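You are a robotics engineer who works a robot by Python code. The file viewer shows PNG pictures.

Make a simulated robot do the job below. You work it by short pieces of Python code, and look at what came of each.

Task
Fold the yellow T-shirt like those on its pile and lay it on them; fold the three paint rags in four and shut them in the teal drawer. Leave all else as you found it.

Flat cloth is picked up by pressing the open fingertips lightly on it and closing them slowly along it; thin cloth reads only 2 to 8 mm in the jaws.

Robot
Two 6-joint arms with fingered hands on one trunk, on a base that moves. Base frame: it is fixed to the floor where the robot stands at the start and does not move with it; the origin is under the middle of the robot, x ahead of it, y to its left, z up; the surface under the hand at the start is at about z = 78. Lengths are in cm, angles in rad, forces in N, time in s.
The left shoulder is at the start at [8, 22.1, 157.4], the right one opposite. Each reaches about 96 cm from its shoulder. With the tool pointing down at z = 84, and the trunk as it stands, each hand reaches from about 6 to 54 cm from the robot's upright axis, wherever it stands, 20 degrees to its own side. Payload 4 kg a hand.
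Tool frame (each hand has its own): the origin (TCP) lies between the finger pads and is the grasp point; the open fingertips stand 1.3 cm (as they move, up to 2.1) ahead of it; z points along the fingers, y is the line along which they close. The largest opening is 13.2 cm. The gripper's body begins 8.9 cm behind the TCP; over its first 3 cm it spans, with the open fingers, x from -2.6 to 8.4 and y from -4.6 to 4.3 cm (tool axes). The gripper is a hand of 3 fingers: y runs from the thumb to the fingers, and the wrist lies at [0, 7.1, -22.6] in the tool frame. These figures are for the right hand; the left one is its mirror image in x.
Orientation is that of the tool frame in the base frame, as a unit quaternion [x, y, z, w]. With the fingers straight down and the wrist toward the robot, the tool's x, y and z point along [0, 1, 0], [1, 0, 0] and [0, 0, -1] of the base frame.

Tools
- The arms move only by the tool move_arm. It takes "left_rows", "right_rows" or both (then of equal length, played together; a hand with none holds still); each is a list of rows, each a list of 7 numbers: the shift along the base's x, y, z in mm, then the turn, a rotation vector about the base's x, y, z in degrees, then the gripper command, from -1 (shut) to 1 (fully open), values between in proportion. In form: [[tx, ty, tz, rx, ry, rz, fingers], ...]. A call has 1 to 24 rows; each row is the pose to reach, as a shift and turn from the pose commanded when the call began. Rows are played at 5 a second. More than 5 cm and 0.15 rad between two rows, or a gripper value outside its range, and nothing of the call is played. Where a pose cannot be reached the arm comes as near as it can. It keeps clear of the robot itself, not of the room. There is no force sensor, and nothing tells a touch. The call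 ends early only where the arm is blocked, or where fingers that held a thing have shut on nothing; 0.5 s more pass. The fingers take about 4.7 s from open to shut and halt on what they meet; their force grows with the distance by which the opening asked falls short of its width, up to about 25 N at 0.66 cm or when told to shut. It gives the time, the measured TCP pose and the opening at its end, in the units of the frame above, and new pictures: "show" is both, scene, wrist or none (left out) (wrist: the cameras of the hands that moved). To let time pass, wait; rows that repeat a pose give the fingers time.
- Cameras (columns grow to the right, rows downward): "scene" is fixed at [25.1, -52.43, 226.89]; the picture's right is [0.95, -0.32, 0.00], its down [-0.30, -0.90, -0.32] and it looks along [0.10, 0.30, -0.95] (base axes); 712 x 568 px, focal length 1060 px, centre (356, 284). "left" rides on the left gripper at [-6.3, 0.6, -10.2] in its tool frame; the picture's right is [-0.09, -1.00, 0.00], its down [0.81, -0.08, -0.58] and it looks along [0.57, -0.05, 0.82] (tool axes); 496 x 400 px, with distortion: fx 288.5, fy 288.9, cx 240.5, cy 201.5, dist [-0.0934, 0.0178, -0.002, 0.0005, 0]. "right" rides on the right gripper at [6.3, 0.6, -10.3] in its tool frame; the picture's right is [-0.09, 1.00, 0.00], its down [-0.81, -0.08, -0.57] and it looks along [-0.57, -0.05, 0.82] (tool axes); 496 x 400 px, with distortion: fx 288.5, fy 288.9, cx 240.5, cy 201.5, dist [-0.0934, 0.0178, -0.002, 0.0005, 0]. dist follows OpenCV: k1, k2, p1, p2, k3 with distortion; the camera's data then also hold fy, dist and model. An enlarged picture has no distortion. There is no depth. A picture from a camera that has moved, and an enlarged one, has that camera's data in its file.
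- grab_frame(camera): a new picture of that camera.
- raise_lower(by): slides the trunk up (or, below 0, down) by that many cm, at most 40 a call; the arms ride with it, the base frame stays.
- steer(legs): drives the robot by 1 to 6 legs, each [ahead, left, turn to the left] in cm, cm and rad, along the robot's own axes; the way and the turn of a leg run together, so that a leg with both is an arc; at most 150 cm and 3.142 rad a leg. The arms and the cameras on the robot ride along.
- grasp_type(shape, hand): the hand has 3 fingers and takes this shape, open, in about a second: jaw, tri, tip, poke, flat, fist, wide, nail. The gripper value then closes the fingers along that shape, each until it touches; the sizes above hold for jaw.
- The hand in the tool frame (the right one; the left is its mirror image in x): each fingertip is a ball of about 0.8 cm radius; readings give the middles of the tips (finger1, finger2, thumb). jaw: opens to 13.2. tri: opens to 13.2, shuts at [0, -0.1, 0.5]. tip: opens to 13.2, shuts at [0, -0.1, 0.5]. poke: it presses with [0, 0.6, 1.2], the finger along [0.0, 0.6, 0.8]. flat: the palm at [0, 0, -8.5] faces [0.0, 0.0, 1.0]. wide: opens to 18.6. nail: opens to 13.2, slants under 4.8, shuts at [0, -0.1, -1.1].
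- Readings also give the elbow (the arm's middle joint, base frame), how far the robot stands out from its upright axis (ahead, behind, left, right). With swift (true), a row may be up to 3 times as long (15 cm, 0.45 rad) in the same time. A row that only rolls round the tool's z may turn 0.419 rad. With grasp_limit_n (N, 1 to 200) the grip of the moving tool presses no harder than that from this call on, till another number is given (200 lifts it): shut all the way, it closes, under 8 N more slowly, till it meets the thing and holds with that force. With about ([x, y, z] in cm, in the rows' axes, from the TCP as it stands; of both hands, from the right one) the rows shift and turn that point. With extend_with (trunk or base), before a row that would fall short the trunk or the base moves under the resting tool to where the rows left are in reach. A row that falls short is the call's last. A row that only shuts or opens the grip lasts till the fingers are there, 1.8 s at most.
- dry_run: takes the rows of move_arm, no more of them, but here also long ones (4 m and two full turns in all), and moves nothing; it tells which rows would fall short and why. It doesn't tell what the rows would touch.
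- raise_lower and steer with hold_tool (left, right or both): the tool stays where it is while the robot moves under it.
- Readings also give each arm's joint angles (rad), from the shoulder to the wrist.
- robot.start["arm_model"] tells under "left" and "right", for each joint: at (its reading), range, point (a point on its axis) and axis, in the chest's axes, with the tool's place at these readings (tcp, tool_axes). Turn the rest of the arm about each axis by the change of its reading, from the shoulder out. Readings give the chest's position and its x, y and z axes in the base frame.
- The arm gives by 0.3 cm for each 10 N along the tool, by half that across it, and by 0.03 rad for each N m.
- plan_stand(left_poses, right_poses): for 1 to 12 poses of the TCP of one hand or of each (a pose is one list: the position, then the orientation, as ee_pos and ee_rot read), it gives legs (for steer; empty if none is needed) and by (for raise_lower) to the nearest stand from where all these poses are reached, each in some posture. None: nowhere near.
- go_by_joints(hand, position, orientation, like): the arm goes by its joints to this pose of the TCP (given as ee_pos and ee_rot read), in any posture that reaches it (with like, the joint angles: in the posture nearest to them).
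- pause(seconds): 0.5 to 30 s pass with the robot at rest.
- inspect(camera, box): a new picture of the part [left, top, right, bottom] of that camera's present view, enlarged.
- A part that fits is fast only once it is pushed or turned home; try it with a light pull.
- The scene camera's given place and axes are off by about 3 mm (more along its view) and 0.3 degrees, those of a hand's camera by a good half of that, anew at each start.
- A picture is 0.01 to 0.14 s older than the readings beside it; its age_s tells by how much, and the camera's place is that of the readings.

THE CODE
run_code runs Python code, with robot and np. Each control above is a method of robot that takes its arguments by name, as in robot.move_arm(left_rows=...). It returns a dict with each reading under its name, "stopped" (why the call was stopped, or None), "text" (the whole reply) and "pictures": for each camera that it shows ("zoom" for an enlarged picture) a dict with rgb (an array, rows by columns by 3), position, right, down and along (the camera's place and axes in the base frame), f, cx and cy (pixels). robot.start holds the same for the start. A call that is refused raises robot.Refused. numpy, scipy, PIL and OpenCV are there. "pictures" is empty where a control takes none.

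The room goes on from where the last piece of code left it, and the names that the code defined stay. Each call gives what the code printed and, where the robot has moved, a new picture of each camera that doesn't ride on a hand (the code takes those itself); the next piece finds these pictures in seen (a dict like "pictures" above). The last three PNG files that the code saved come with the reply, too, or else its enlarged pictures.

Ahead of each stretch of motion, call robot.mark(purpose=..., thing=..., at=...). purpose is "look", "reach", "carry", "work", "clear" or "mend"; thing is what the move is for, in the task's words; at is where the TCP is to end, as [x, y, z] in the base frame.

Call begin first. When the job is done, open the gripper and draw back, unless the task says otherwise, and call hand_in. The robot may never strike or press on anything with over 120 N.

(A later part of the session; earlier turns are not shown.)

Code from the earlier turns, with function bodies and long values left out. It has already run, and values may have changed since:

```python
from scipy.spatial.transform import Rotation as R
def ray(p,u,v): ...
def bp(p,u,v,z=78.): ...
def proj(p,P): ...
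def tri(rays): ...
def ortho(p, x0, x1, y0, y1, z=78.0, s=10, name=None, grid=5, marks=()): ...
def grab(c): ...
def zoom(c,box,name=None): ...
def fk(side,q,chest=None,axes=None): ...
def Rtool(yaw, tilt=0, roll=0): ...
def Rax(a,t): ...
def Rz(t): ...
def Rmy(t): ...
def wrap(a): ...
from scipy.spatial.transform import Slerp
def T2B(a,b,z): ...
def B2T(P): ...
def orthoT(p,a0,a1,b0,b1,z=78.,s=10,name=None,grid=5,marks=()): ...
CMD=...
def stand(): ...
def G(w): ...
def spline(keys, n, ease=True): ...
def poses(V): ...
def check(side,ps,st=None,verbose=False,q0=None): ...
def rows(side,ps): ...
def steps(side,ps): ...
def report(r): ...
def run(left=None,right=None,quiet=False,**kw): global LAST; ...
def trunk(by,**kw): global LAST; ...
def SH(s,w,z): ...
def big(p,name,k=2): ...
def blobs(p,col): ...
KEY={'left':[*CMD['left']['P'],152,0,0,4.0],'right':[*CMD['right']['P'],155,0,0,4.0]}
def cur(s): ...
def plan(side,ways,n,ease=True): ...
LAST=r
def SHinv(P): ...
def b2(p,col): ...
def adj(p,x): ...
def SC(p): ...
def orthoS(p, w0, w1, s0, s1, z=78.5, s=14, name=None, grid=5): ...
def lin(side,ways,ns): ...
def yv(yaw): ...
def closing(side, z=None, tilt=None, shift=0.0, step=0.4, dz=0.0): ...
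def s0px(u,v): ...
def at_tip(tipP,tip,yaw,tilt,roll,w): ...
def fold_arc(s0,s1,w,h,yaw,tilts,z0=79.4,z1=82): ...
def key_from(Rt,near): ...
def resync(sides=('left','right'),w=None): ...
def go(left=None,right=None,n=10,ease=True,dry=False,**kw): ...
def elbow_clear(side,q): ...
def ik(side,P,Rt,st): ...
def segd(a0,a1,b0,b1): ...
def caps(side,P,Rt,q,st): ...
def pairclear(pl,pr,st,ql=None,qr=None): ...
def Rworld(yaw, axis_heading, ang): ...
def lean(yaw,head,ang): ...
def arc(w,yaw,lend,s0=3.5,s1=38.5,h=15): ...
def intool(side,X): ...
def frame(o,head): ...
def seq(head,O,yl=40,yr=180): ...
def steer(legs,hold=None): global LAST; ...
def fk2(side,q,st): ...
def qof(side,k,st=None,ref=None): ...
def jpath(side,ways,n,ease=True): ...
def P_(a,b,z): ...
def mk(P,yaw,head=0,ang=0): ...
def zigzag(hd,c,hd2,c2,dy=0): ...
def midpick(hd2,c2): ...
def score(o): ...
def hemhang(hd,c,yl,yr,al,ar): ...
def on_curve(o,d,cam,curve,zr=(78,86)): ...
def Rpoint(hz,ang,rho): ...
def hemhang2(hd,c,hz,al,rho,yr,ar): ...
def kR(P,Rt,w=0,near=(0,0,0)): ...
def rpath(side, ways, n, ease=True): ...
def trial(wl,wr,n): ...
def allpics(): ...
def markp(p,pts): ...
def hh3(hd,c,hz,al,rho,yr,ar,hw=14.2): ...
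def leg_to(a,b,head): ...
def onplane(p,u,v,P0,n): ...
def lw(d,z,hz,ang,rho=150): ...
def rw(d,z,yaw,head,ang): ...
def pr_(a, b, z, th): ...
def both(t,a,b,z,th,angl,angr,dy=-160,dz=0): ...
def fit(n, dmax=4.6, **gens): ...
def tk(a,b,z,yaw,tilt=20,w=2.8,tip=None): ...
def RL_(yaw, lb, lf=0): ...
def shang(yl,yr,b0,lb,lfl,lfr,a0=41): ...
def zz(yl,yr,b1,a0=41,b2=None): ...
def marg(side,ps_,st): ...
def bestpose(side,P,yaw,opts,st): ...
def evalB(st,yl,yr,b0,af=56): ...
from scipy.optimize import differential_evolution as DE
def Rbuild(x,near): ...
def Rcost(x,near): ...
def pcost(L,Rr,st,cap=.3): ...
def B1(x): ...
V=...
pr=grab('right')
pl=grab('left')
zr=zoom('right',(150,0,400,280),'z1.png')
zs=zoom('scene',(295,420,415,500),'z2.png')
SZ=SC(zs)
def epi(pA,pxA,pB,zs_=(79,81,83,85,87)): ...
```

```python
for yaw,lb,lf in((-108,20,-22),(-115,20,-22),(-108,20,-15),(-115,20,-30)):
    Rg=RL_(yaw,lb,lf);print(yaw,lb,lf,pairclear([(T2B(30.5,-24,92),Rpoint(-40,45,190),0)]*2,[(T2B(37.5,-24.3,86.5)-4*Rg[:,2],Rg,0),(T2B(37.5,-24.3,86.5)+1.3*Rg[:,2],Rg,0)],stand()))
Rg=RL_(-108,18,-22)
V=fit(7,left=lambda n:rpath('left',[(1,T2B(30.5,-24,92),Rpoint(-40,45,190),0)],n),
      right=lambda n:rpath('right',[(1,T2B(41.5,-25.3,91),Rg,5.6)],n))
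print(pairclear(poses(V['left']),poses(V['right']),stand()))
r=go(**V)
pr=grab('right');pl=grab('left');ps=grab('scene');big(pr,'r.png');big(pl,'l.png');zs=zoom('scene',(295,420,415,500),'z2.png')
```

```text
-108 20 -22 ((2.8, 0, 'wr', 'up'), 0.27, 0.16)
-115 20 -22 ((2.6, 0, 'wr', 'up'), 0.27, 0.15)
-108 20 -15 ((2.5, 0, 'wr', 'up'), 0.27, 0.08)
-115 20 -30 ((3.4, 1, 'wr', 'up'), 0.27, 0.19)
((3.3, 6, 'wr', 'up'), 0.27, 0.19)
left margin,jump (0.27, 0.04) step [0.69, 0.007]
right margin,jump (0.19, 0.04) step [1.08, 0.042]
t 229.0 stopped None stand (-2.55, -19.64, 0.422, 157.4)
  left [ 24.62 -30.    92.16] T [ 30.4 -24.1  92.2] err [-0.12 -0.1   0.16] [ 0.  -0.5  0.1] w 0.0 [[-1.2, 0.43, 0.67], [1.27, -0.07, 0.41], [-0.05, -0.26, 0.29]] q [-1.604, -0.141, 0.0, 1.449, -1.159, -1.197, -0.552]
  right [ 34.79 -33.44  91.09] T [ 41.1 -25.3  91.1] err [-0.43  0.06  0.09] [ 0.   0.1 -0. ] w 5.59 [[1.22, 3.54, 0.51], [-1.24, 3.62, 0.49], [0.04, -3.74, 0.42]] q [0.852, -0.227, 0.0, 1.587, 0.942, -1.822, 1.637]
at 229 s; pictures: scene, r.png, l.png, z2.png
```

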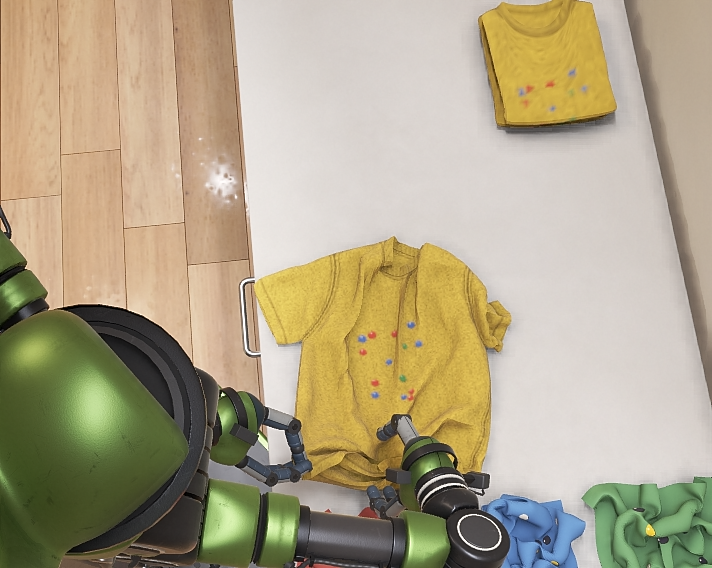

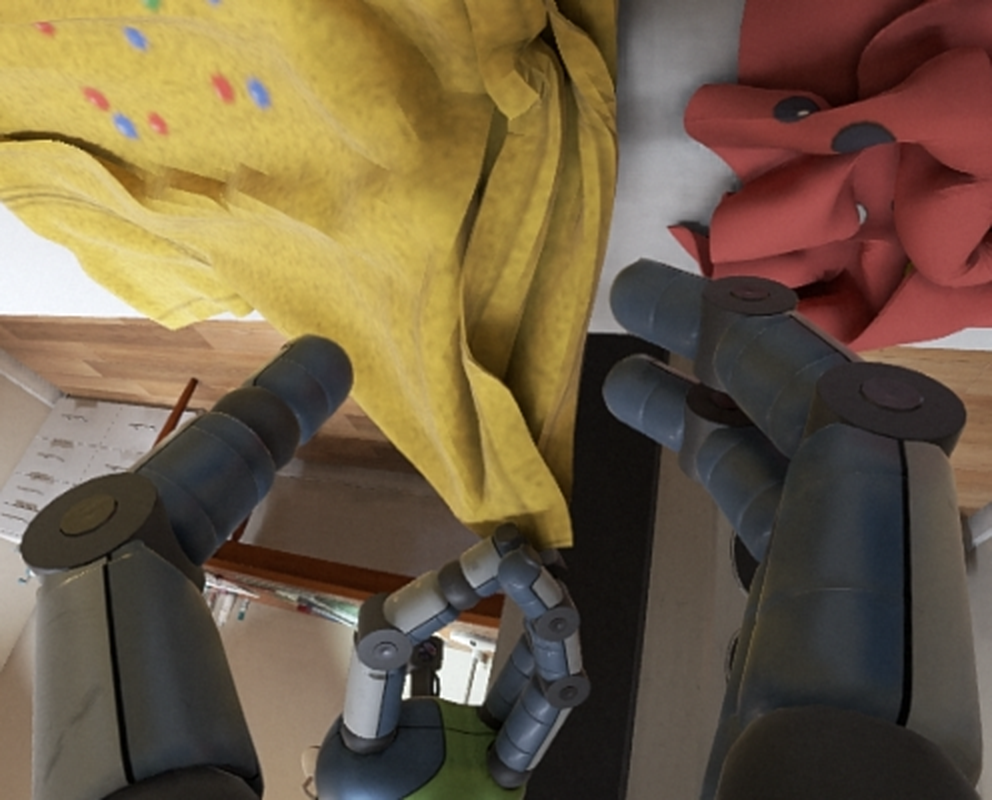

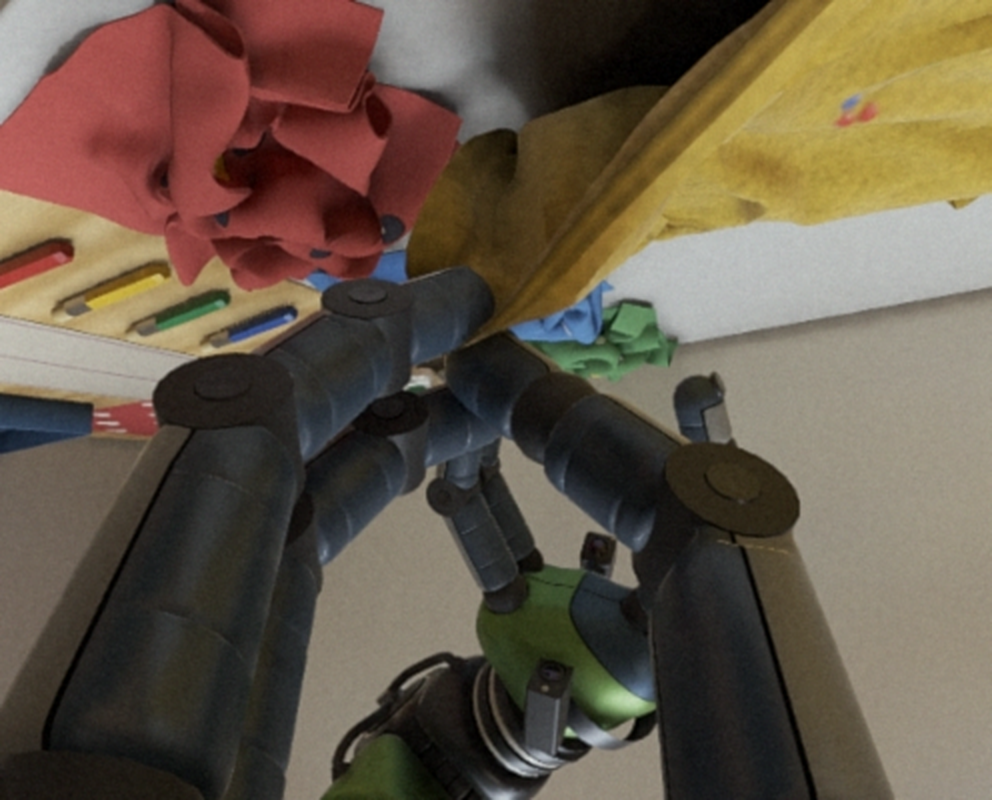

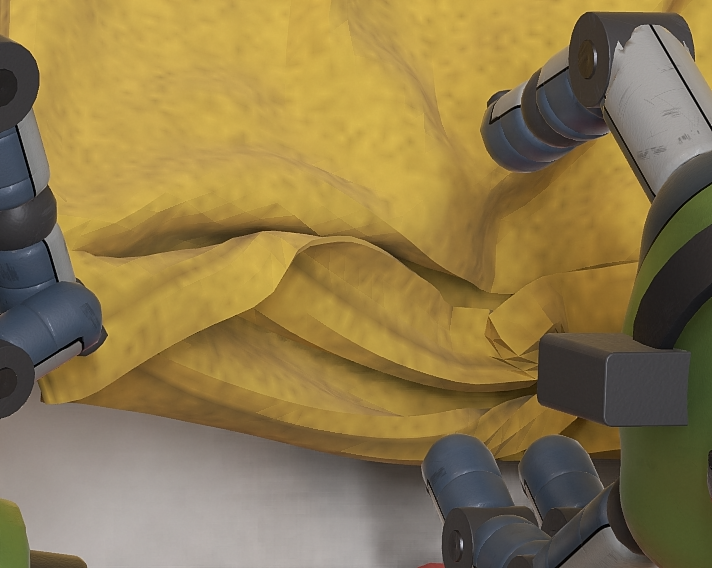

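```python
SZ=SC(zs)
for px in((470,358),(462,270),(495,160),(568,545),(578,340),(590,230),(535,280),(510,370)):
    print(px);epi(pr,(px[0]/2,px[1]/2),SZ,(82,84,86,88,90,92))
```

```text
(470, 358)
   z 82 [ 28.5 -19.6  82. ] [-63. 179.]
   z 84 [ 31.4 -20.8  84. ] [ 62. 205.]
   z 86 [ 34.2 -22.1  86. ] [191. 231.]
   z 88 [ 37.1 -23.4  88. ] [324. 259.]
   z 90 [ 40.  -24.6  90. ] [461. 287.]
   z 92 [ 42.9 -25.9  92. ] [603. 316.]
(462, 270)
   z 82 [ 34.6 -20.9  82. ] [206. 205.]
   z 84 [ 36.7 -22.   84. ] [300. 228.]
   z 86 [ 38.8 -23.1  86. ] [396. 251.]
   z 88 [ 40.8 -24.2  88. ] [496. 275.]
   z 90 [ 42.9 -25.3  90. ] [598. 300.]
   z 92 [ 45.  -26.4  92. ] [704. 326.]
(495, 160)
   z 82 [ 39.6 -23.4  82. ] [433. 289.]
   z 84 [ 41.  -24.2  84. ] [500. 302.]
   z 86 [ 42.5 -24.9  86. ] [570. 315.]
   z 88 [ 43.9 -25.7  88. ] [641. 329.]
   z 90 [ 45.3 -26.5  90. ] [715. 343.]
   z 92 [ 46.7 -27.2  92. ] [790. 357.]
(568, 545)
   z 82 [  0.2 -21.4  82. ] [-1287.   393.]
   z 84 [  6.8 -22.4  84. ] [-1016.   394.]
   z 86 [ 13.3 -23.4  86. ] [-738.  394.]
   z 88 [ 19.9 -24.5  88. ] [-451.  395.]
   z 90 [ 26.4 -25.5  90. ] [-157.  396.]
   z 92 [ 33.  -26.5  92. ] [147. 396.]
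(578, 340)
   z 82 [ 30.3 -25.1  82. ] [ 37. 410.]
   z 84 [ 32.9 -25.7  84. ] [152. 408.]
   z 86 [ 35.6 -26.2  86. ] [269. 407.]
   z 88 [ 38.2 -26.7  88. ] [390. 406.]
   z 90 [ 40.9 -27.3  90. ] [515. 404.]
   z 92 [ 43.5 -27.8  92. ] [643. 403.]
(590, 230)
   z 82 [ 36.6 -26.2  82. ] [316. 425.]
   z 84 [ 38.4 -26.6  84. ] [398. 422.]
   z 86 [ 40.2 -27.   86. ] [481. 418.]
   z 88 [ 42.1 -27.4  88. ] [568. 415.]
   z 90 [ 43.9 -27.8  90. ] [656. 412.]
   z 92 [ 45.7 -28.2  92. ] [748. 408.]
(535, 280)
   z 82 [ 34.1 -23.8  82. ] [195. 334.]
   z 84 [ 36.2 -24.5  84. ] [291. 341.]
   z 86 [ 38.4 -25.2  86. ] [389. 349.]
   z 88 [ 40.5 -25.9  88. ] [490. 357.]
   z 90 [ 42.7 -26.7  90. ] [594. 365.]
   z 92 [ 44.8 -27.4  92. ] [702. 374.]
(510, 370)
   z 82 [ 27.6 -21.5  82. ] [-93. 264.]
   z 84 [ 30.6 -22.5  84. ] [ 36. 280.]
   z 86 [ 33.6 -23.5  86. ] [169. 296.]
   z 88 [ 36.6 -24.5  88. ] [306. 313.]
   z 90 [ 39.6 -25.5  90. ] [447. 330.]
   z 92 [ 42.6 -26.6  92. ] [592. 348.]
at 229 s; pictures: none, as the robot has not moved
```

```python
print(B2T(Rg[:,1]).round(2),B2T(Rg[:,2]).round(2))
Pg=T2B(37.2,-25.2,84.3)-.5*Rg[:,2]
V=fit(6,right=lambda n:rpath('right',[(.5,Pg-3.4*Rg[:,2],Rg,5.6),(1,Pg,Rg,5.6)],n))
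print(pairclear([poses([cur('left')])[0]]*len(V['right']),poses(V['right']),stand()))
r=go(**V)
pr=grab('right');pl=grab('left');big(pr,'r.png');big(pl,'l.png');zs=zoom('scene',(295,420,415,500),'z2.png')
```

```text
[-0.15 -0.95 -0.26] [-0.37  0.3  -0.88]
((2.8, 2, 'wr', 'up'), 0.27, 0.18)
right margin,jump (0.18, 0.06) step [1.97, 0.0]
t 230.7 stopped None stand (-2.55, -19.64, 0.422, 157.4)
  left [ 24.58 -30.    92.15] T [ 30.4 -24.1  92.2] err [-0.16 -0.1   0.15] [ 0.  -0.5  0.1] w 0.0 [[-1.2, 0.43, 0.67], [1.27, -0.07, 0.41], [-0.05, -0.26, 0.29]] q [-1.606, -0.141, 0.0, 1.447, -1.159, -1.197, -0.55]
  right [ 30.78 -32.58  84.84] T [ 37.  -25.3  84.8] err [-0.4  0.1  0.1] [0.2 0.2 0.2] w 5.59 [[1.22, 3.54, 0.51], [-1.24, 3.62, 0.49], [0.04, -3.74, 0.42]] q [0.888, -0.255, 0.0, 1.408, 0.894, -1.726, 1.449]
at 231 s; pictures: scene, r.png, l.png, z2.png
```

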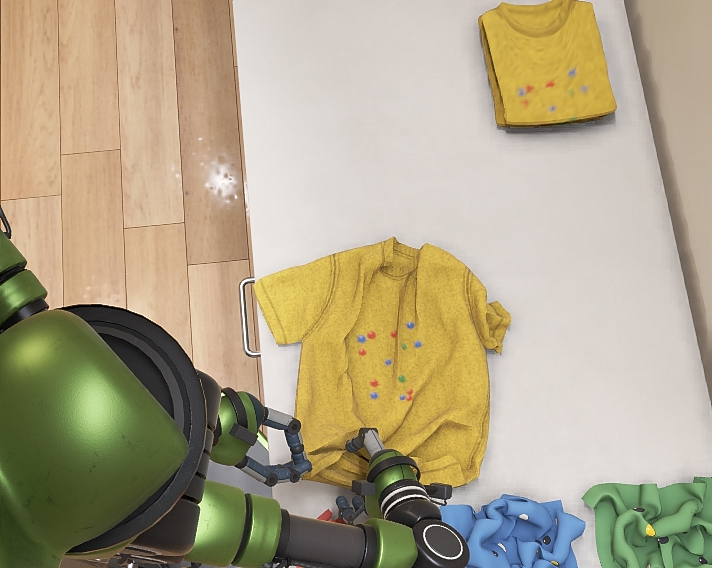

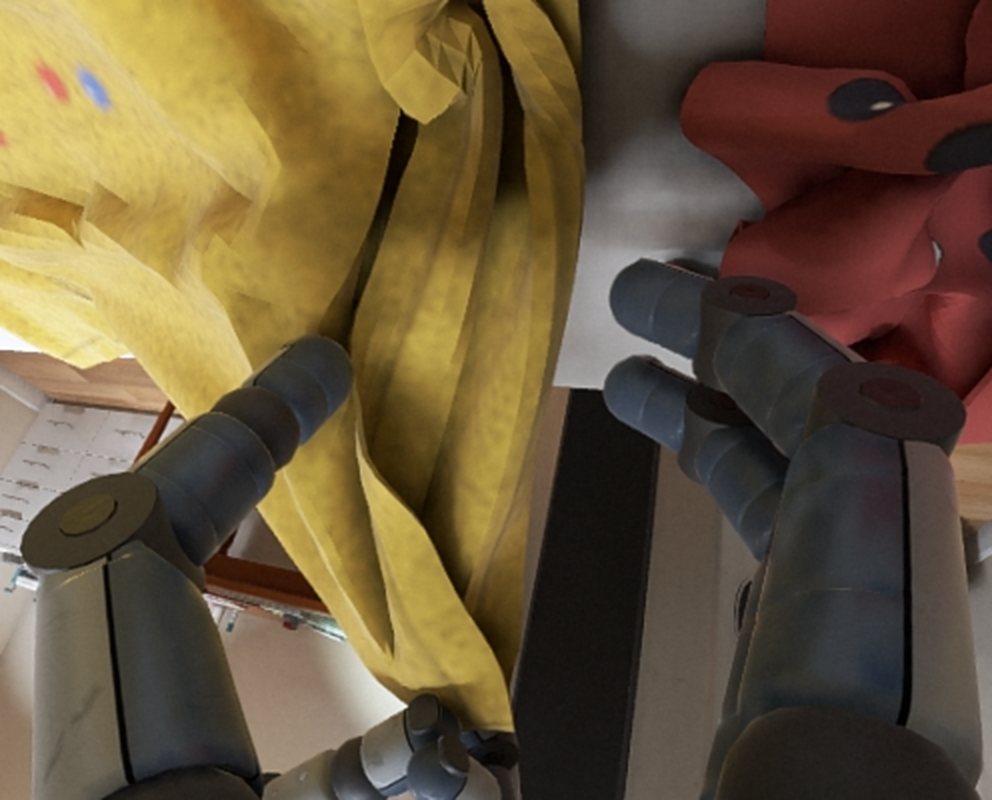

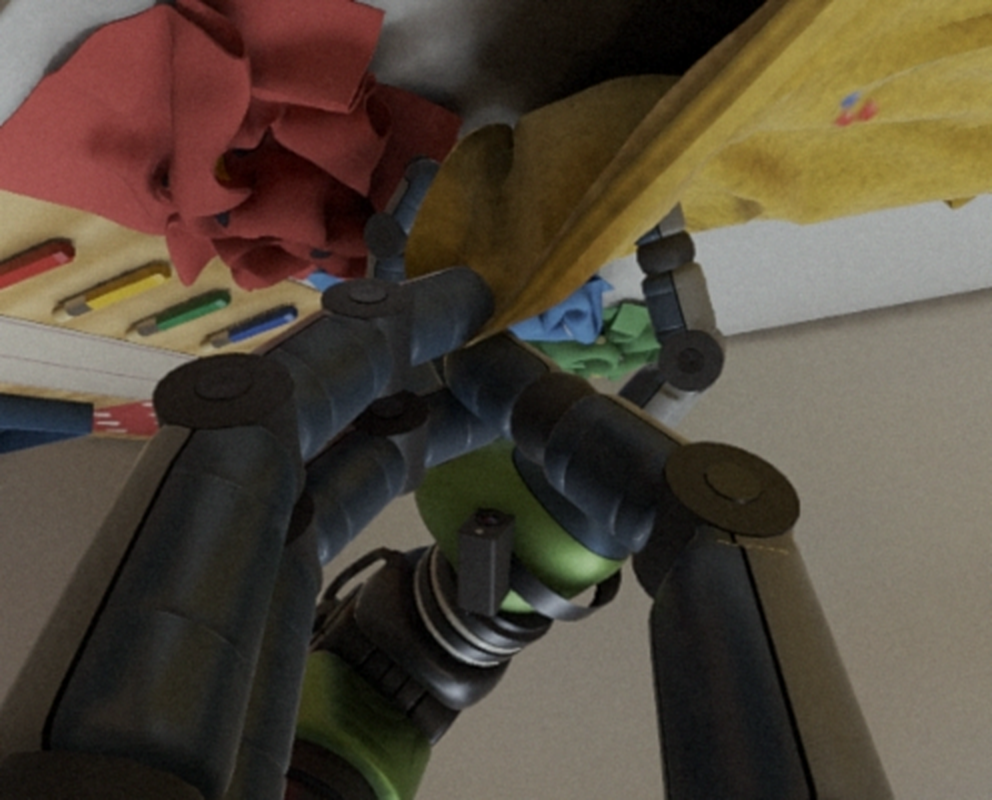

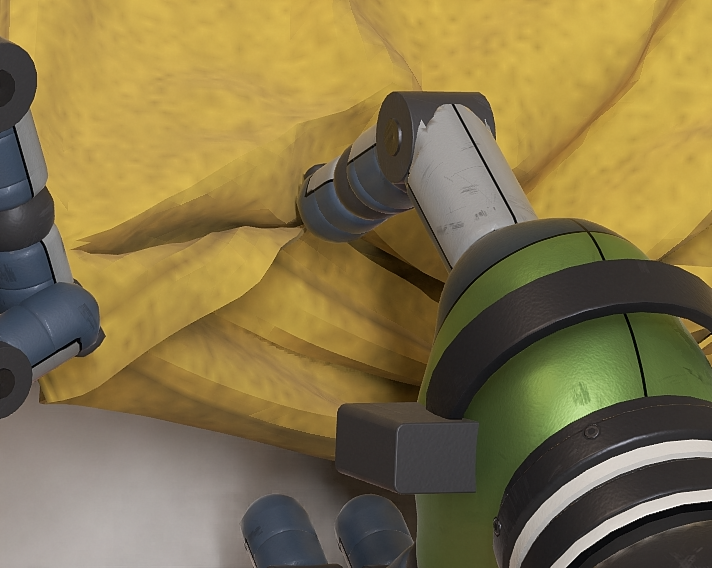

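```python
P1=Pg+T2B(-.8,.7,.5);P2=Pg+T2B(-2.0,.2,.9)
V=fit(4,right=lambda n:rpath('right',[(.5,P1,Rg,6.4),(1,P2,Rg,6.2)],n))
print(pairclear([poses([cur('left')])[0]]*len(V['right']),poses(V['right']),stand()))
r=go(**V)
pr=grab('right');big(pr,'r.png');zs=zoom('scene',(295,420,415,500),'z2.png')
```

```text
((2.7, 3, 'tip', 'f2'), 0.27, 0.13)
right margin,jump (0.13, 0.03) step [0.82, 0.0]
t 231.8 stopped None stand (-2.55, -19.64, 0.422, 157.4)
  left [ 24.55 -29.99  92.16] T [ 30.3 -24.1  92.2] err [-0.19 -0.09  0.16] [ 0.  -0.5  0.1] w 0.0 [[-1.2, 0.43, 0.67], [1.27, -0.07, 0.41], [-0.05, -0.26, 0.29]] q [-1.606, -0.141, 0.0, 1.447, -1.159, -1.197, -0.55]
  right [ 28.92 -31.93  85.74] T [ 35.  -25.1  85.7] err [-0.35  0.13  0.1 ] [0.1 0.1 0.1] w 6.16 [[1.17, 3.85, 0.53], [-1.17, 3.9, 0.5], [0.11, -3.99, 0.44]] q [0.902, -0.316, 0.0, 1.485, 0.89, -1.744, 1.454]
at 232 s; pictures: scene, r.png, z2.png
```

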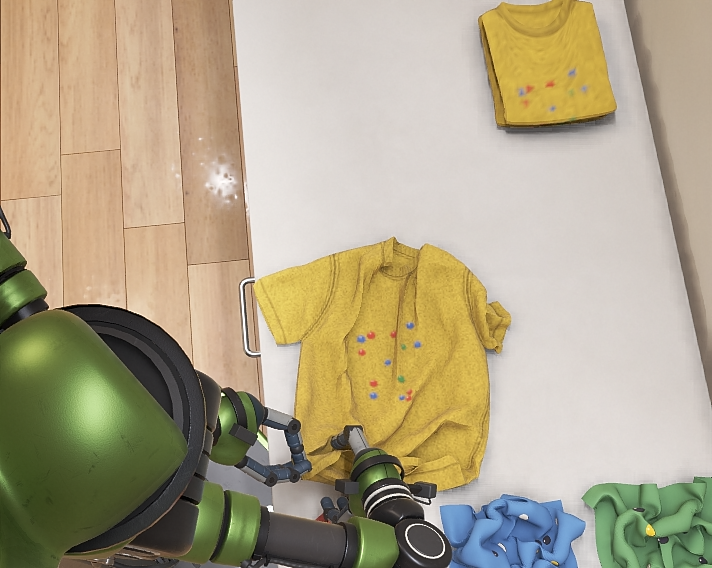

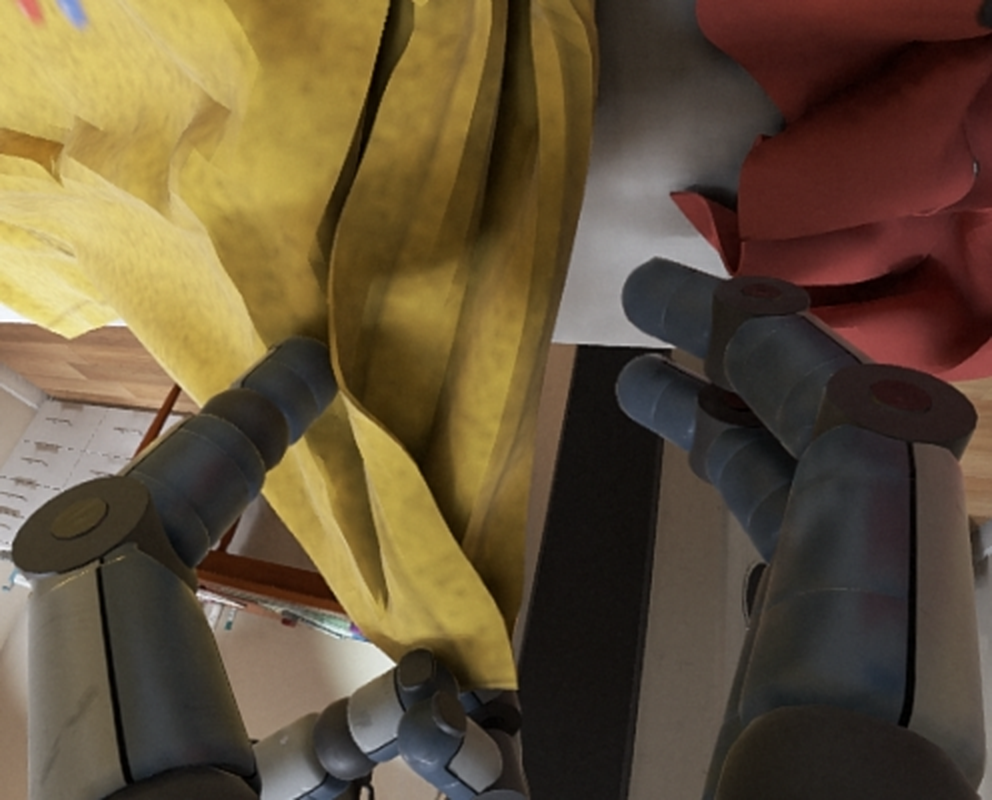

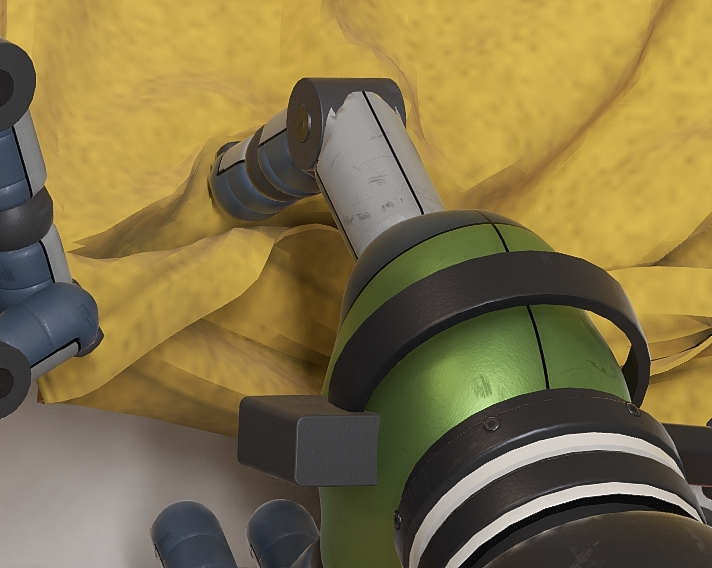

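```python
k=np.array(cur('right'));k1=k.copy();k1[:3]+=T2B(1.0,0.1,-.9);k1[6]=0
VR=lin('right',[k1,k1],[11,1])
r=go(None,VR)
pr=grab('right');big(pr,'r.png');zs=zoom('scene',(295,420,415,500),'z2.png');pl=grab('left');big(pl,'l.png')
```

```text
right margin,jump (0.13, 0.01) step [0.12, 0.0]
t 234.5 stopped None stand (-2.55, -19.64, 0.422, 157.4)
  left [ 24.58 -30.01  92.13] T [ 30.4 -24.1  92.1] err [-0.16 -0.11  0.13] [ 0.  -0.5  0.1] w 0.0 [[-1.2, 0.43, 0.67], [1.27, -0.07, 0.41], [-0.05, -0.26, 0.29]] q [-1.606, -0.141, 0.0, 1.447, -1.159, -1.197, -0.55]
  right [ 29.9  -32.08  84.86] T [ 36.  -25.   84.9] err [-0.37  0.09  0.12] [0.2 0.2 0.2] w 0.66 [[1.24, 0.46, 0.27], [-1.2, 0.81, 0.27], [0.0, -0.14, -0.16]] q [0.887, -0.281, 0.0, 1.429, 0.894, -1.723, 1.447]
at 235 s; pictures: scene, r.png, z2.png, l.png
```

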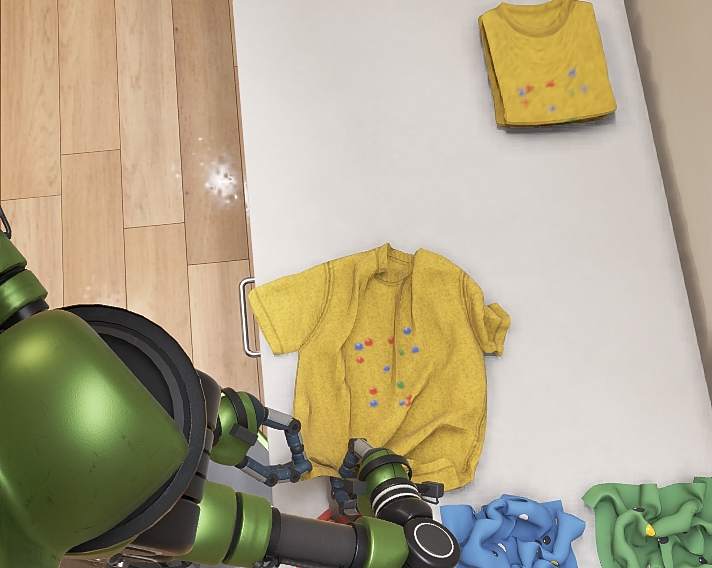

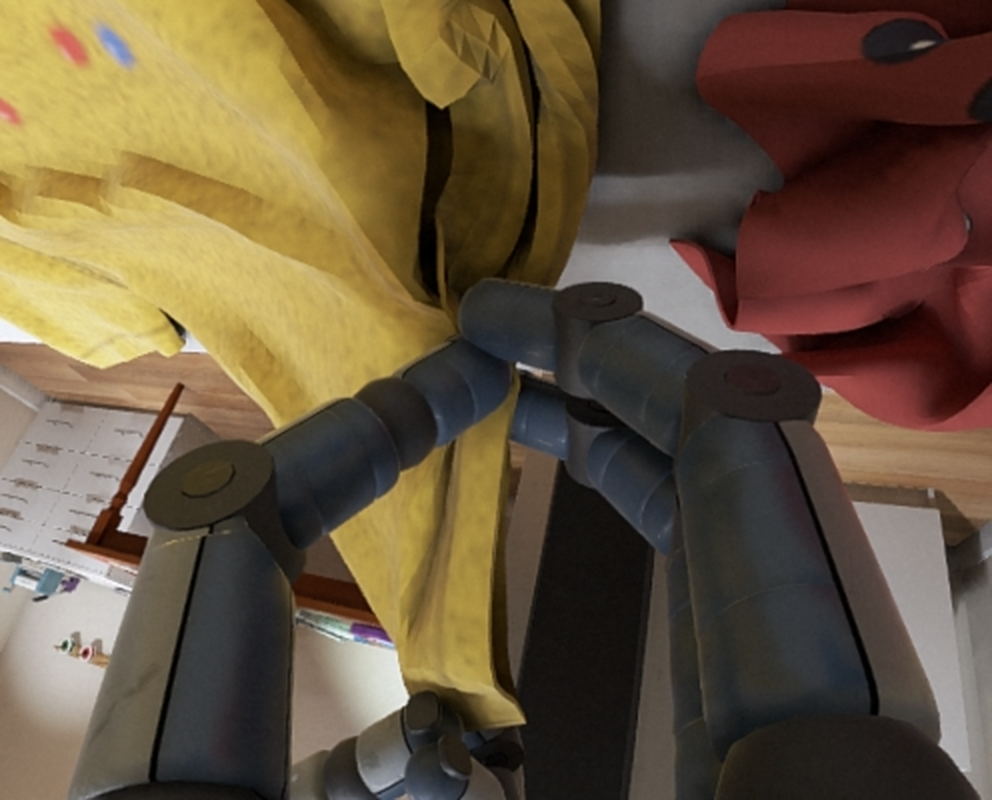

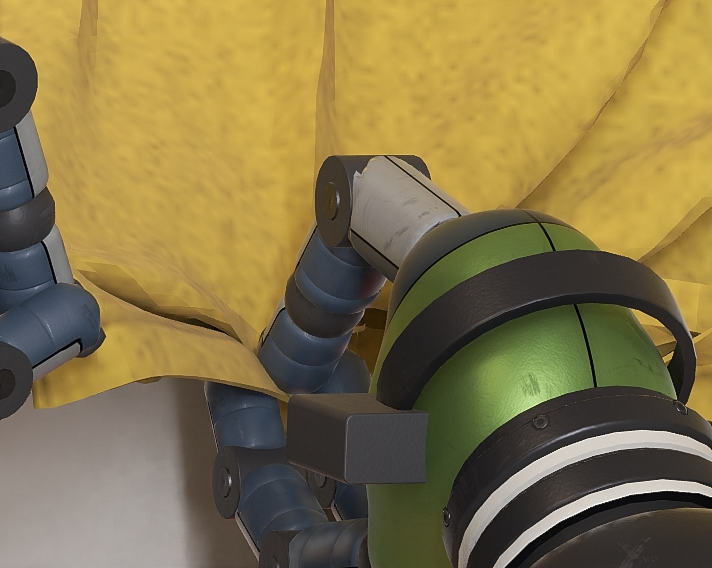

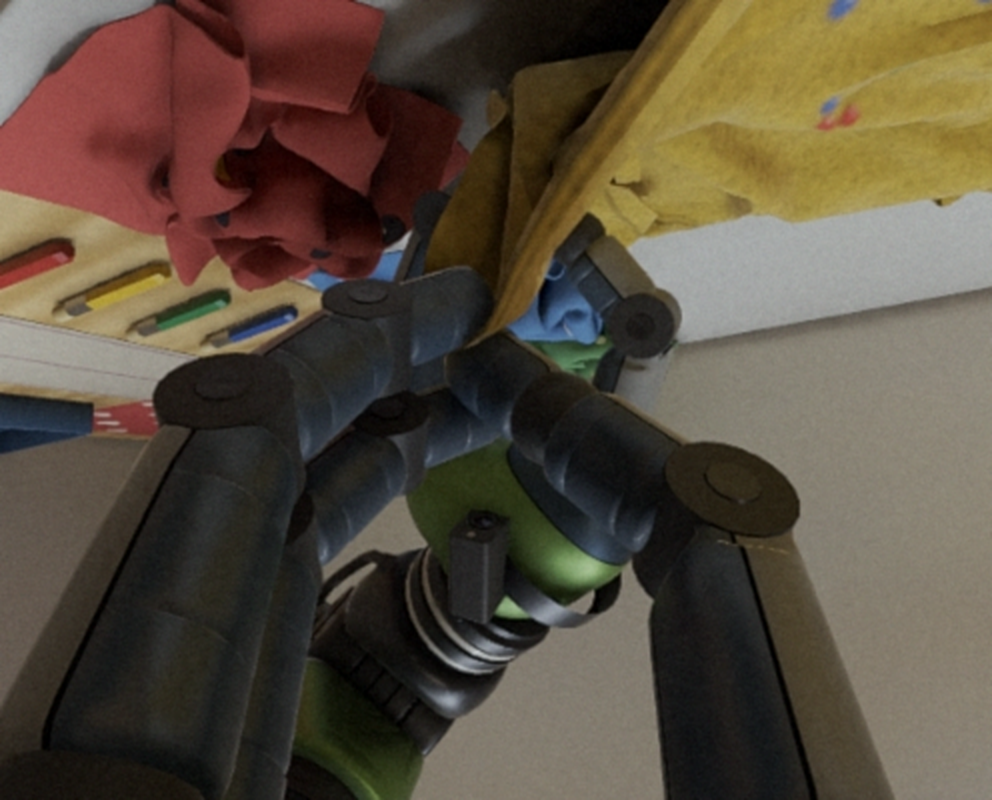

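```python
zs=zoom('scene',(240,225,520,435),'z1.png')
orthoT(SC(zs),22,66,-18,14,78.6,22,'o1.png');
PRc,RRc=CMD['right']['P'].copy(),CMD['right']['R'].copy()
def Z1(x):
    sa,sb,sh,cz,a0,bR,yl,yr,lb,lfT,lfM,lfE,rfT,rfM,lbl=x
    B=T2B(sa,sb,0);st=(B[0],B[1],np.radians(sh),cz)
    L=[(T2B(40.5,5.5,79.4),RL_(yl,0),0)];Rr=[(PRc,RRc,0)]
    for a,z,f1,f2,g in((a0,114.5,lfT,rfT,1),(a0+17.5,96.5,lfM,rfM,.5),(a0,81,lfE,0,0)):
        L.append((T2B(a,bR+37.5,z),RL_(yl,lbl*g,f1),0));Rr.append((T2B(a,bR,z+.5),RL_(yr,lb,f2),0))
    return L,Rr,st
res=[]
for yl,yr in((168,-102),(-12,-102)):
    bd=[(-4,8),(-18,12),(-20,20),(138,157),(40,47),(-21,-16),(yl-14,yl+14),(yr-10,yr+10),(30,50),(-10,35),(-10,20),(-20,5),(-20,30),(-15,25),(-25,10)]
    o=DE(lambda x:pcost(*Z1(x),cap=.35)+.0005*np.abs(x[9:]).sum()+.002*abs(x[6]-yl),bd,popsize=5,maxiter=45,seed=2,polish=False,tol=0)
    print(yl,round(o.fun,2),o.x.round(0),pairclear(*Z1(o.x)));res.append(o.x)
```

```text
168 -0.32 [  -1.  -18.    0.  155.   46.  -17.  154. -103.   35.    1.    0.    1.
    0.   -1.    1.] ((21.9, 0, 'body', 'f2'), 0.35, 0.38)
-12 1.08 [   6.    5.  -19.  157.   41.  -20.  -12. -111.   32.   35.    9.   -2.
    0.   -1.   -9.] ((17.7, 0, 'cam', 'f2'), -0.18, -0.15)
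at 235 s; pictures: z1.png, o1.png
```

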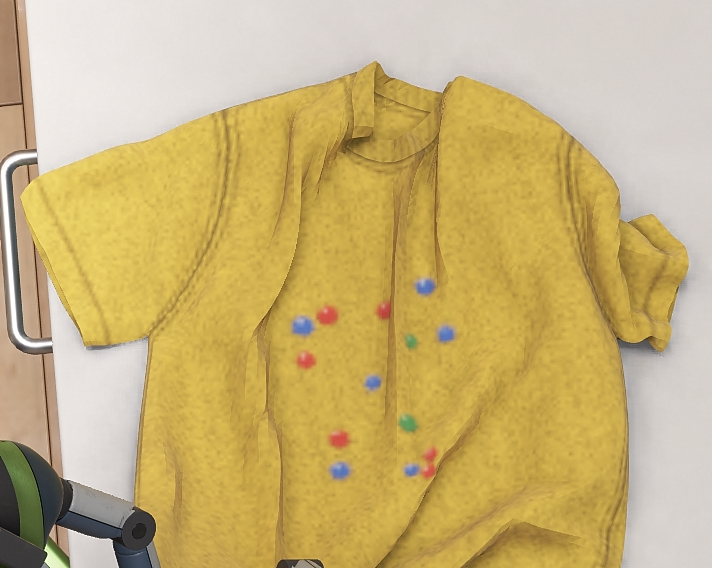

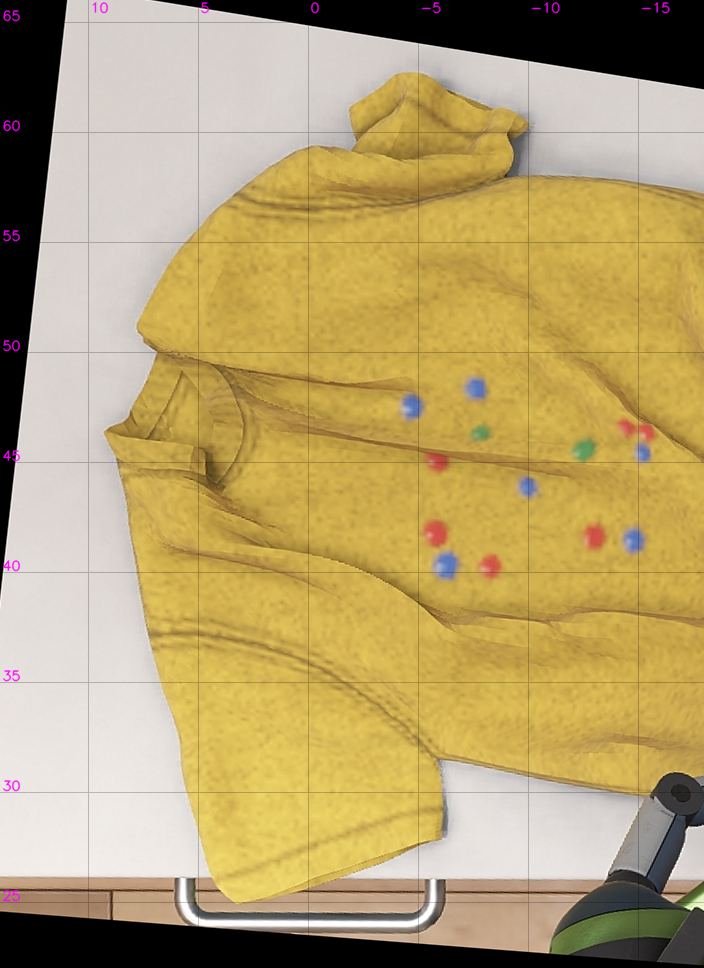

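```python
sT=B2T(np.array([*stand()[:2],0]))
for czr in((157.3,157.5),(145,157.4)):
    bd=[(sT[0]-.01,sT[0]+.01),(sT[1]-.01,sT[1]+.01),(24.1,24.2),czr,(38,48),(-21,-15),(154,182),(-115,-90),(25,50),(-10,35),(-10,25),(-20,10),(-30,30),(-20,25),(-25,20)]
    o=DE(lambda x:pcost(*Z1(x),cap=.3)+.0005*np.abs(x[9:]).sum()+.002*abs(x[6]-165),bd,popsize=5,maxiter=40,seed=2,polish=False,tol=0)
    print(round(o.fun,2),o.x.round(0),pairclear(*Z1(o.x)));L,Rr,st=Z1(o.x);print(marg('left',L,st),marg('right',Rr,st))
```

```text
-0.17 [   2.  -20.   24.  157.   45.  -18.  164. -112.   40.    2.    9.    1.
  -16.   -1.    3.] ((21.9, 0, 'body', 'f2'), 0.19, 0.19)
[0.19, 0.27, 0.23, 0.31] [0.19, 0.19, 0.46, 0.47]
-0.16 [   2.  -20.   24.  157.   41.  -15.  163. -115.   41.   -1.   -0.   -3.
  -29.   -4.   -2.] ((21.9, 0, 'body', 'f2'), 0.19, 0.18)
[0.25, 0.32, 0.19, 0.41] [0.18, 0.18, 0.52, 0.28]
at 235 s; pictures: none, as the robot has not moved
```

```python
k=np.array(cur('left'));zt=CMD['left']['R'][:,2]
k1=k.copy();k1[6]=1.6;k2=k.copy();k2[:3]-=1.5*zt;k2[6]=3.0
V0=lin('left',[k1,k2],[2,2])
robot.mark(purpose='reach',thing='yellow T-shirt',at=[float(x) for x in T2B(41.7,5.4,79.4)])
tgt=[*T2B(41.7,5.4,86),158,1.2,0,3.2]
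print(ik('left',np.array(tgt[:3]),Rtool(*tgt[3:6]),stand())[0],k.round(1))
k3=k2.copy();k3[:3]=k2[:3]-3*zt+T2B(0,3,1)
def gen(n):
    sv=(dict(CMD['left']),list(KEY['left']))
    return np.vstack([V0[:2],jpath('left',[(.2,list(k3)),(1,tgt)],n)])
Vt=gen(18);Vt[2:4,6]=[2.4,3.0];Vt[4:,6]=np.maximum(Vt[4:,6],3.0)
for v_ in Vt:print(B2T(v_[:3]).round(1),v_[3:].round(0))
print(steps('left',poses(Vt)),pairclear(poses(Vt),[poses([cur('right')])[0]]*len(Vt),stand()))
```

```text
(array([-0.54306081,  0.10994292,  0.        ,  1.22340229,  0.25630975,
       -0.69341514,  2.73530393]), np.float64(0.26666607437553225)) [  24.7  -29.9   92.  -137.1   -7.1   44.6    0. ]
[ 30.5 -24.   92. ] [-137.   -7.   45.    1.]
[ 30.5 -24.   92. ] [-137.   -7.   45.    2.]
[ 30.2 -23.5  92.3] [-137.   -8.   44.    2.]
[ 29.3 -21.9  93.6] [-138.   -8.   44.    3.]
[ 28.3 -20.3  95.3] [-138.   -8.   44.    3.]
[ 27.7 -19.5  96.2] [-137.   -7.   45.    3.]
[ 27.7 -19.5  96. ] [-136.   -6.   45.    3.]
[ 28.1 -19.4  95.9] [-133.   -2.   46.    3.]
[ 28.9 -19.2  96. ] [-128.    5.   49.    3.]
[ 30.3 -18.8  96.2] [-122.   14.   53.    3.]
[ 32.1 -17.8  96.6] [-113.   25.   56.    3.]
[ 34.5 -16.   97. ] [-101.   38.   58.    3.]
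[ 37.  -13.   97.3] [-84.  54.  56.   3.]
[39.2 -8.7 96.9] [-48.  69.  37.   3.]
[40.6 -3.5 95.6] [ 25.  70. -16.   3.]
[40.6  1.5 93.1] [ 72.  53. -39.   3.]
[39.8  5.1 89.8] [100.  32. -36.   3.]
[39.4  6.1 86.8] [127.  13. -23.   3.]
[40.8  5.6 85.9] [150.   3.  -6.   3.]
[41.7  5.4 86. ] [158.   1.  -0.   3.]
(np.float64(5.66), 0.687) ((2.8, 1, 'wr', 'up'), 0.27, 0.19)
at 235 s; pictures: none, as the robot has not moved
```

```python
def resample(dmax=4.2,amax=.14,wmax=.55,**D):
    # D: side -> dense key rows (same length); even steps, softer at both ends
    N=len(next(iter(D.values())));c=np.zeros(N);full={}
    for s,V in D.items():
        F_=np.vstack([cur(s),V]);full[s]=F_;Rs=R.from_matrix([Rtool(*v[3:6]) for v in F_])
        c=np.maximum(c,np.maximum.reduce([np.linalg.norm(np.diff(F_[:,:3],axis=0),axis=1)/dmax,(Rs[1:]*Rs[:-1].inv()).magnitude()/amax,np.abs(np.diff(F_[:,6]))/wmax]))
    S=np.r_[0,np.cumsum(c+1e-6)];n=max(2,int(np.ceil(S[-1]+1.0)))
    wts=np.ones(n);wts[0]=.6;wts[-1]=.4;t=np.cumsum(wts)/wts.sum()*S[-1];out={}
    for s,F_ in full.items():
        sl=Slerp(S,R.from_matrix([Rtool(*v[3:6]) for v in F_]));V=np.stack([np.interp(t,S,F_[:,j]) for j in range(7)],1)
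        for i in range(n):V[i,3:6]=key_from(sl(min(t[i],S[-1])).as_matrix(),V[i,3:6])
        out[s]=V
    return out
Vd=jpath('left',[(.15,list(k3)),(1,tgt)],120);Vd[:,6]=np.clip(np.linspace(1.6,30,120),0,3.2)
KEY['left'][6]=1.6
Vt=resample(left=Vd)['left'];KEY['left'][6]=0
Vt=np.vstack([V0[:2],Vt])
print(len(Vt),steps('left',poses(Vt)),pairclear(poses(Vt),[poses([cur('right')])[0]]*len(Vt),stand()))
print([tuple(B2T(v_[:3]).round(0)) for v_ in Vt[::3]],Vt[-1].round(1))
low=min((P+Rt@np.array(c_))[2] for P,Rt,_ in poses(Vt) for c_ in([-6.8,.6,-11],[0,7,-22],[0,5,-4],[0,-5,-4]));print(low)
_=go(Vt,dry=True)
```

```text
43 (np.float64(3.27), 0.139) ((2.8, 1, 'wr', 'up'), 0.27, 0.19)
[(np.float64(31.0), np.float64(-24.0), np.float64(92.0)), (np.float64(30.0), np.float64(-23.0), np.float64(93.0)), (np.float64(28.0), np.float64(-19.0), np.float64(96.0)), (np.float64(31.0), np.float64(-19.0), np.float64(96.0)), (np.float64(33.0), np.float64(-17.0), np.float64(96.0)), (np.float64(36.0), np.float64(-14.0), np.float64(97.0)), (np.float64(39.0), np.float64(-10.0), np.float64(97.0)), (np.float64(40.0), np.float64(-6.0), np.float64(96.0)), (np.float64(41.0), np.float64(-2.0), np.float64(94.0)), (np.float64(41.0), np.float64(2.0), np.float64(93.0)), (np.float64(40.0), np.float64(4.0), np.float64(90.0)), (np.float64(40.0), np.float64(6.0), np.float64(88.0)), (np.float64(39.0), np.float64(6.0), np.float64(87.0)), (np.float64(40.0), np.float64(6.0), np.float64(86.0)), (np.float64(42.0), np.float64(5.0), np.float64(86.0))] [ 41.9  -3.5  86.  158.    1.2   0.    3.2]
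89.21726074825258
left margin,jump (0.27, 0.13) step [3.27, 0.139]
ok
at 235 s; pictures: scene
```

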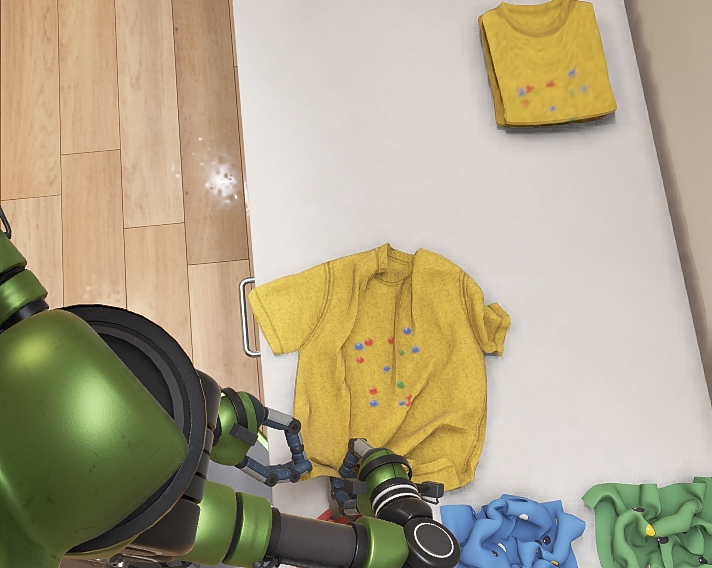

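```python
KEY['left'][6]=1.6
Vt=resample(left=Vd,amax=.27,dmax=3.2)['left'];KEY['left'][6]=0
Vt=np.vstack([V0[:2],Vt]);print(len(Vt))
r=go(Vt,swift=True)
pl=grab('left');pr=grab('right');big(pl,'l.png');big(pr,'r.png');orthoT(pl,32,54,-6,16,78.6,36,'o1.png',grid=2);
```

```text
26
left margin,jump (0.27, 0.18) step [2.91, 0.266]
left hand would fall short: row 19, 20, 21, 22, 23, 24 (row 19: joint 6 at its end (1 is at the shoulder); short by 0.9 cm and 2.147 rad; another posture of the arm reaches the last pose; with extend_with the robot looks for a place from which the rows are in reach)
left fingertips at the last pose, as now bent (base frame): [[40.8, -1.5, 85.8], [39.6, -3.7, 85.5], [40.5, -3.0, 85.8]]
Traceback (most recent call last):
  File "code145", line 4, in <module>
    r=go(Vt,swift=True)
  File "code35", line 20, in go
    assert ok or force,'kinematics'
           ^^^^^^^^^^^
AssertionError: kinematics
at 235 s; pictures: scene
```

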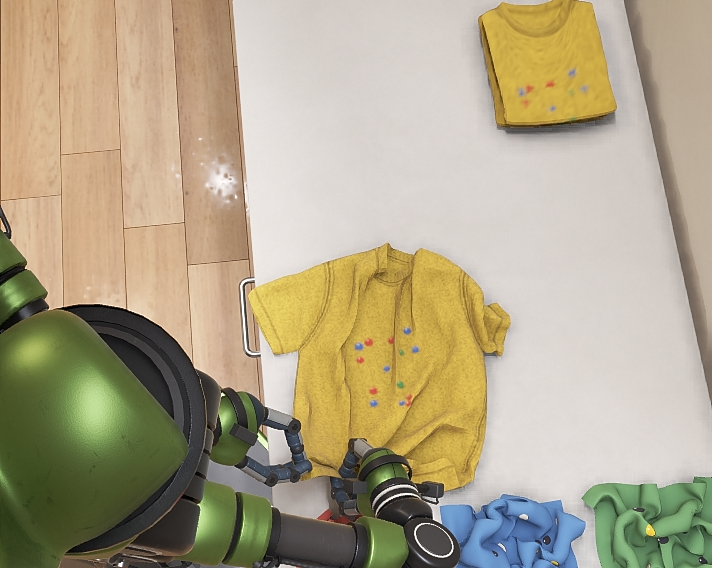

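```python
def rows(side,ps):
    c=CMD[side];out=[];prev=np.zeros(3)
    for P,Rt,g in ps:
        v=R.from_matrix(Rt@c['R'].T).as_rotvec(degrees=True);n=np.linalg.norm(v)
        if n>1e-6:v=min((v,v*(1-360/n)),key=lambda x:np.linalg.norm(x-prev))
        prev=v;out.append([*((P-c['P'])*10),*v,g])
    return [[round(float(x),3) for x in r] for r in out]
KEY['left'][6]=1.6
Vt=resample(left=Vd,amax=.30,dmax=3.4)['left'];KEY['left'][6]=0
Vt=np.vstack([V0[:2],Vt]);print(len(Vt))
print(np.array(rows('left',poses(Vt)))[:,3:6].round(0))
_=go(Vt,dry=True)
```

```text
24
[[   0.    0.    0.]
 [   0.    0.    0.]
 [   0.   -0.   -0.]
 [   1.   -0.   -0.]
 [   1.   -0.   -0.]
 [   1.   -1.   -0.]
 [  -8.    4.    6.]
 [ -21.    8.   16.]
 [ -34.   10.   27.]
 [ -47.   11.   38.]
 [ -59.   12.   50.]
 [ -71.   12.   62.]
 [ -83.   11.   74.]
 [ -94.   10.   87.]
 [-106.    7.   99.]
 [-117.    4.  112.]
 [-127.    0.  126.]
 [-137.   -5.  139.]
 [-146.  -11.  153.]
 [-154.  -19.  167.]
 [-161.  -28.  182.]
 [-166.  -40.  198.]
 [-168.  -55.  215.]
 [-167.  -62.  222.]]
left margin,jump (0.27, 0.21) step [3.23, 0.296]
ok
at 235 s; pictures: scene
```

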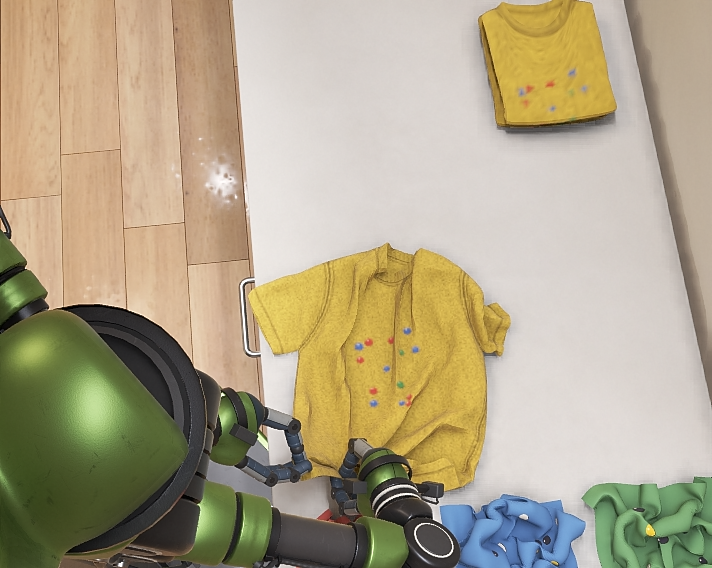

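```python
r=go(Vt,swift=True)
pl=grab('left');pr=grab('right');big(pl,'l.png');big(pr,'r.png');orthoT(pl,32,54,-6,16,78.6,36,'o1.png',grid=2);
```

```text
left margin,jump (0.27, 0.21) step [3.23, 0.296]
t 241.0 stopped None stand (-2.55, -19.64, 0.422, 157.4)
  left [41.76 -3.66 86.17] T [41.6  5.2 86.2] err [-0.14 -0.13  0.17] [-0.5 -0.  -0.2] w 3.1 [[-1.21, 2.36, 0.49], [1.28, 2.43, 0.5], [0.04, -2.5, 0.34]] q [-0.539, 0.11, 0.0, 1.225, 0.276, -0.691, 2.719]
  right [ 29.89 -32.07  84.82] T [ 36.  -25.   84.8] err [-0.38  0.1   0.08] [0.1 0.1 0.2] w 0.53 [[1.23, 0.38, 0.24], [-1.24, 0.71, 0.41], [0.0, -0.14, -0.16]] q [0.888, -0.281, 0.0, 1.429, 0.894, -1.723, 1.443]
at 241 s; pictures: scene, l.png, r.png, o1.png
```

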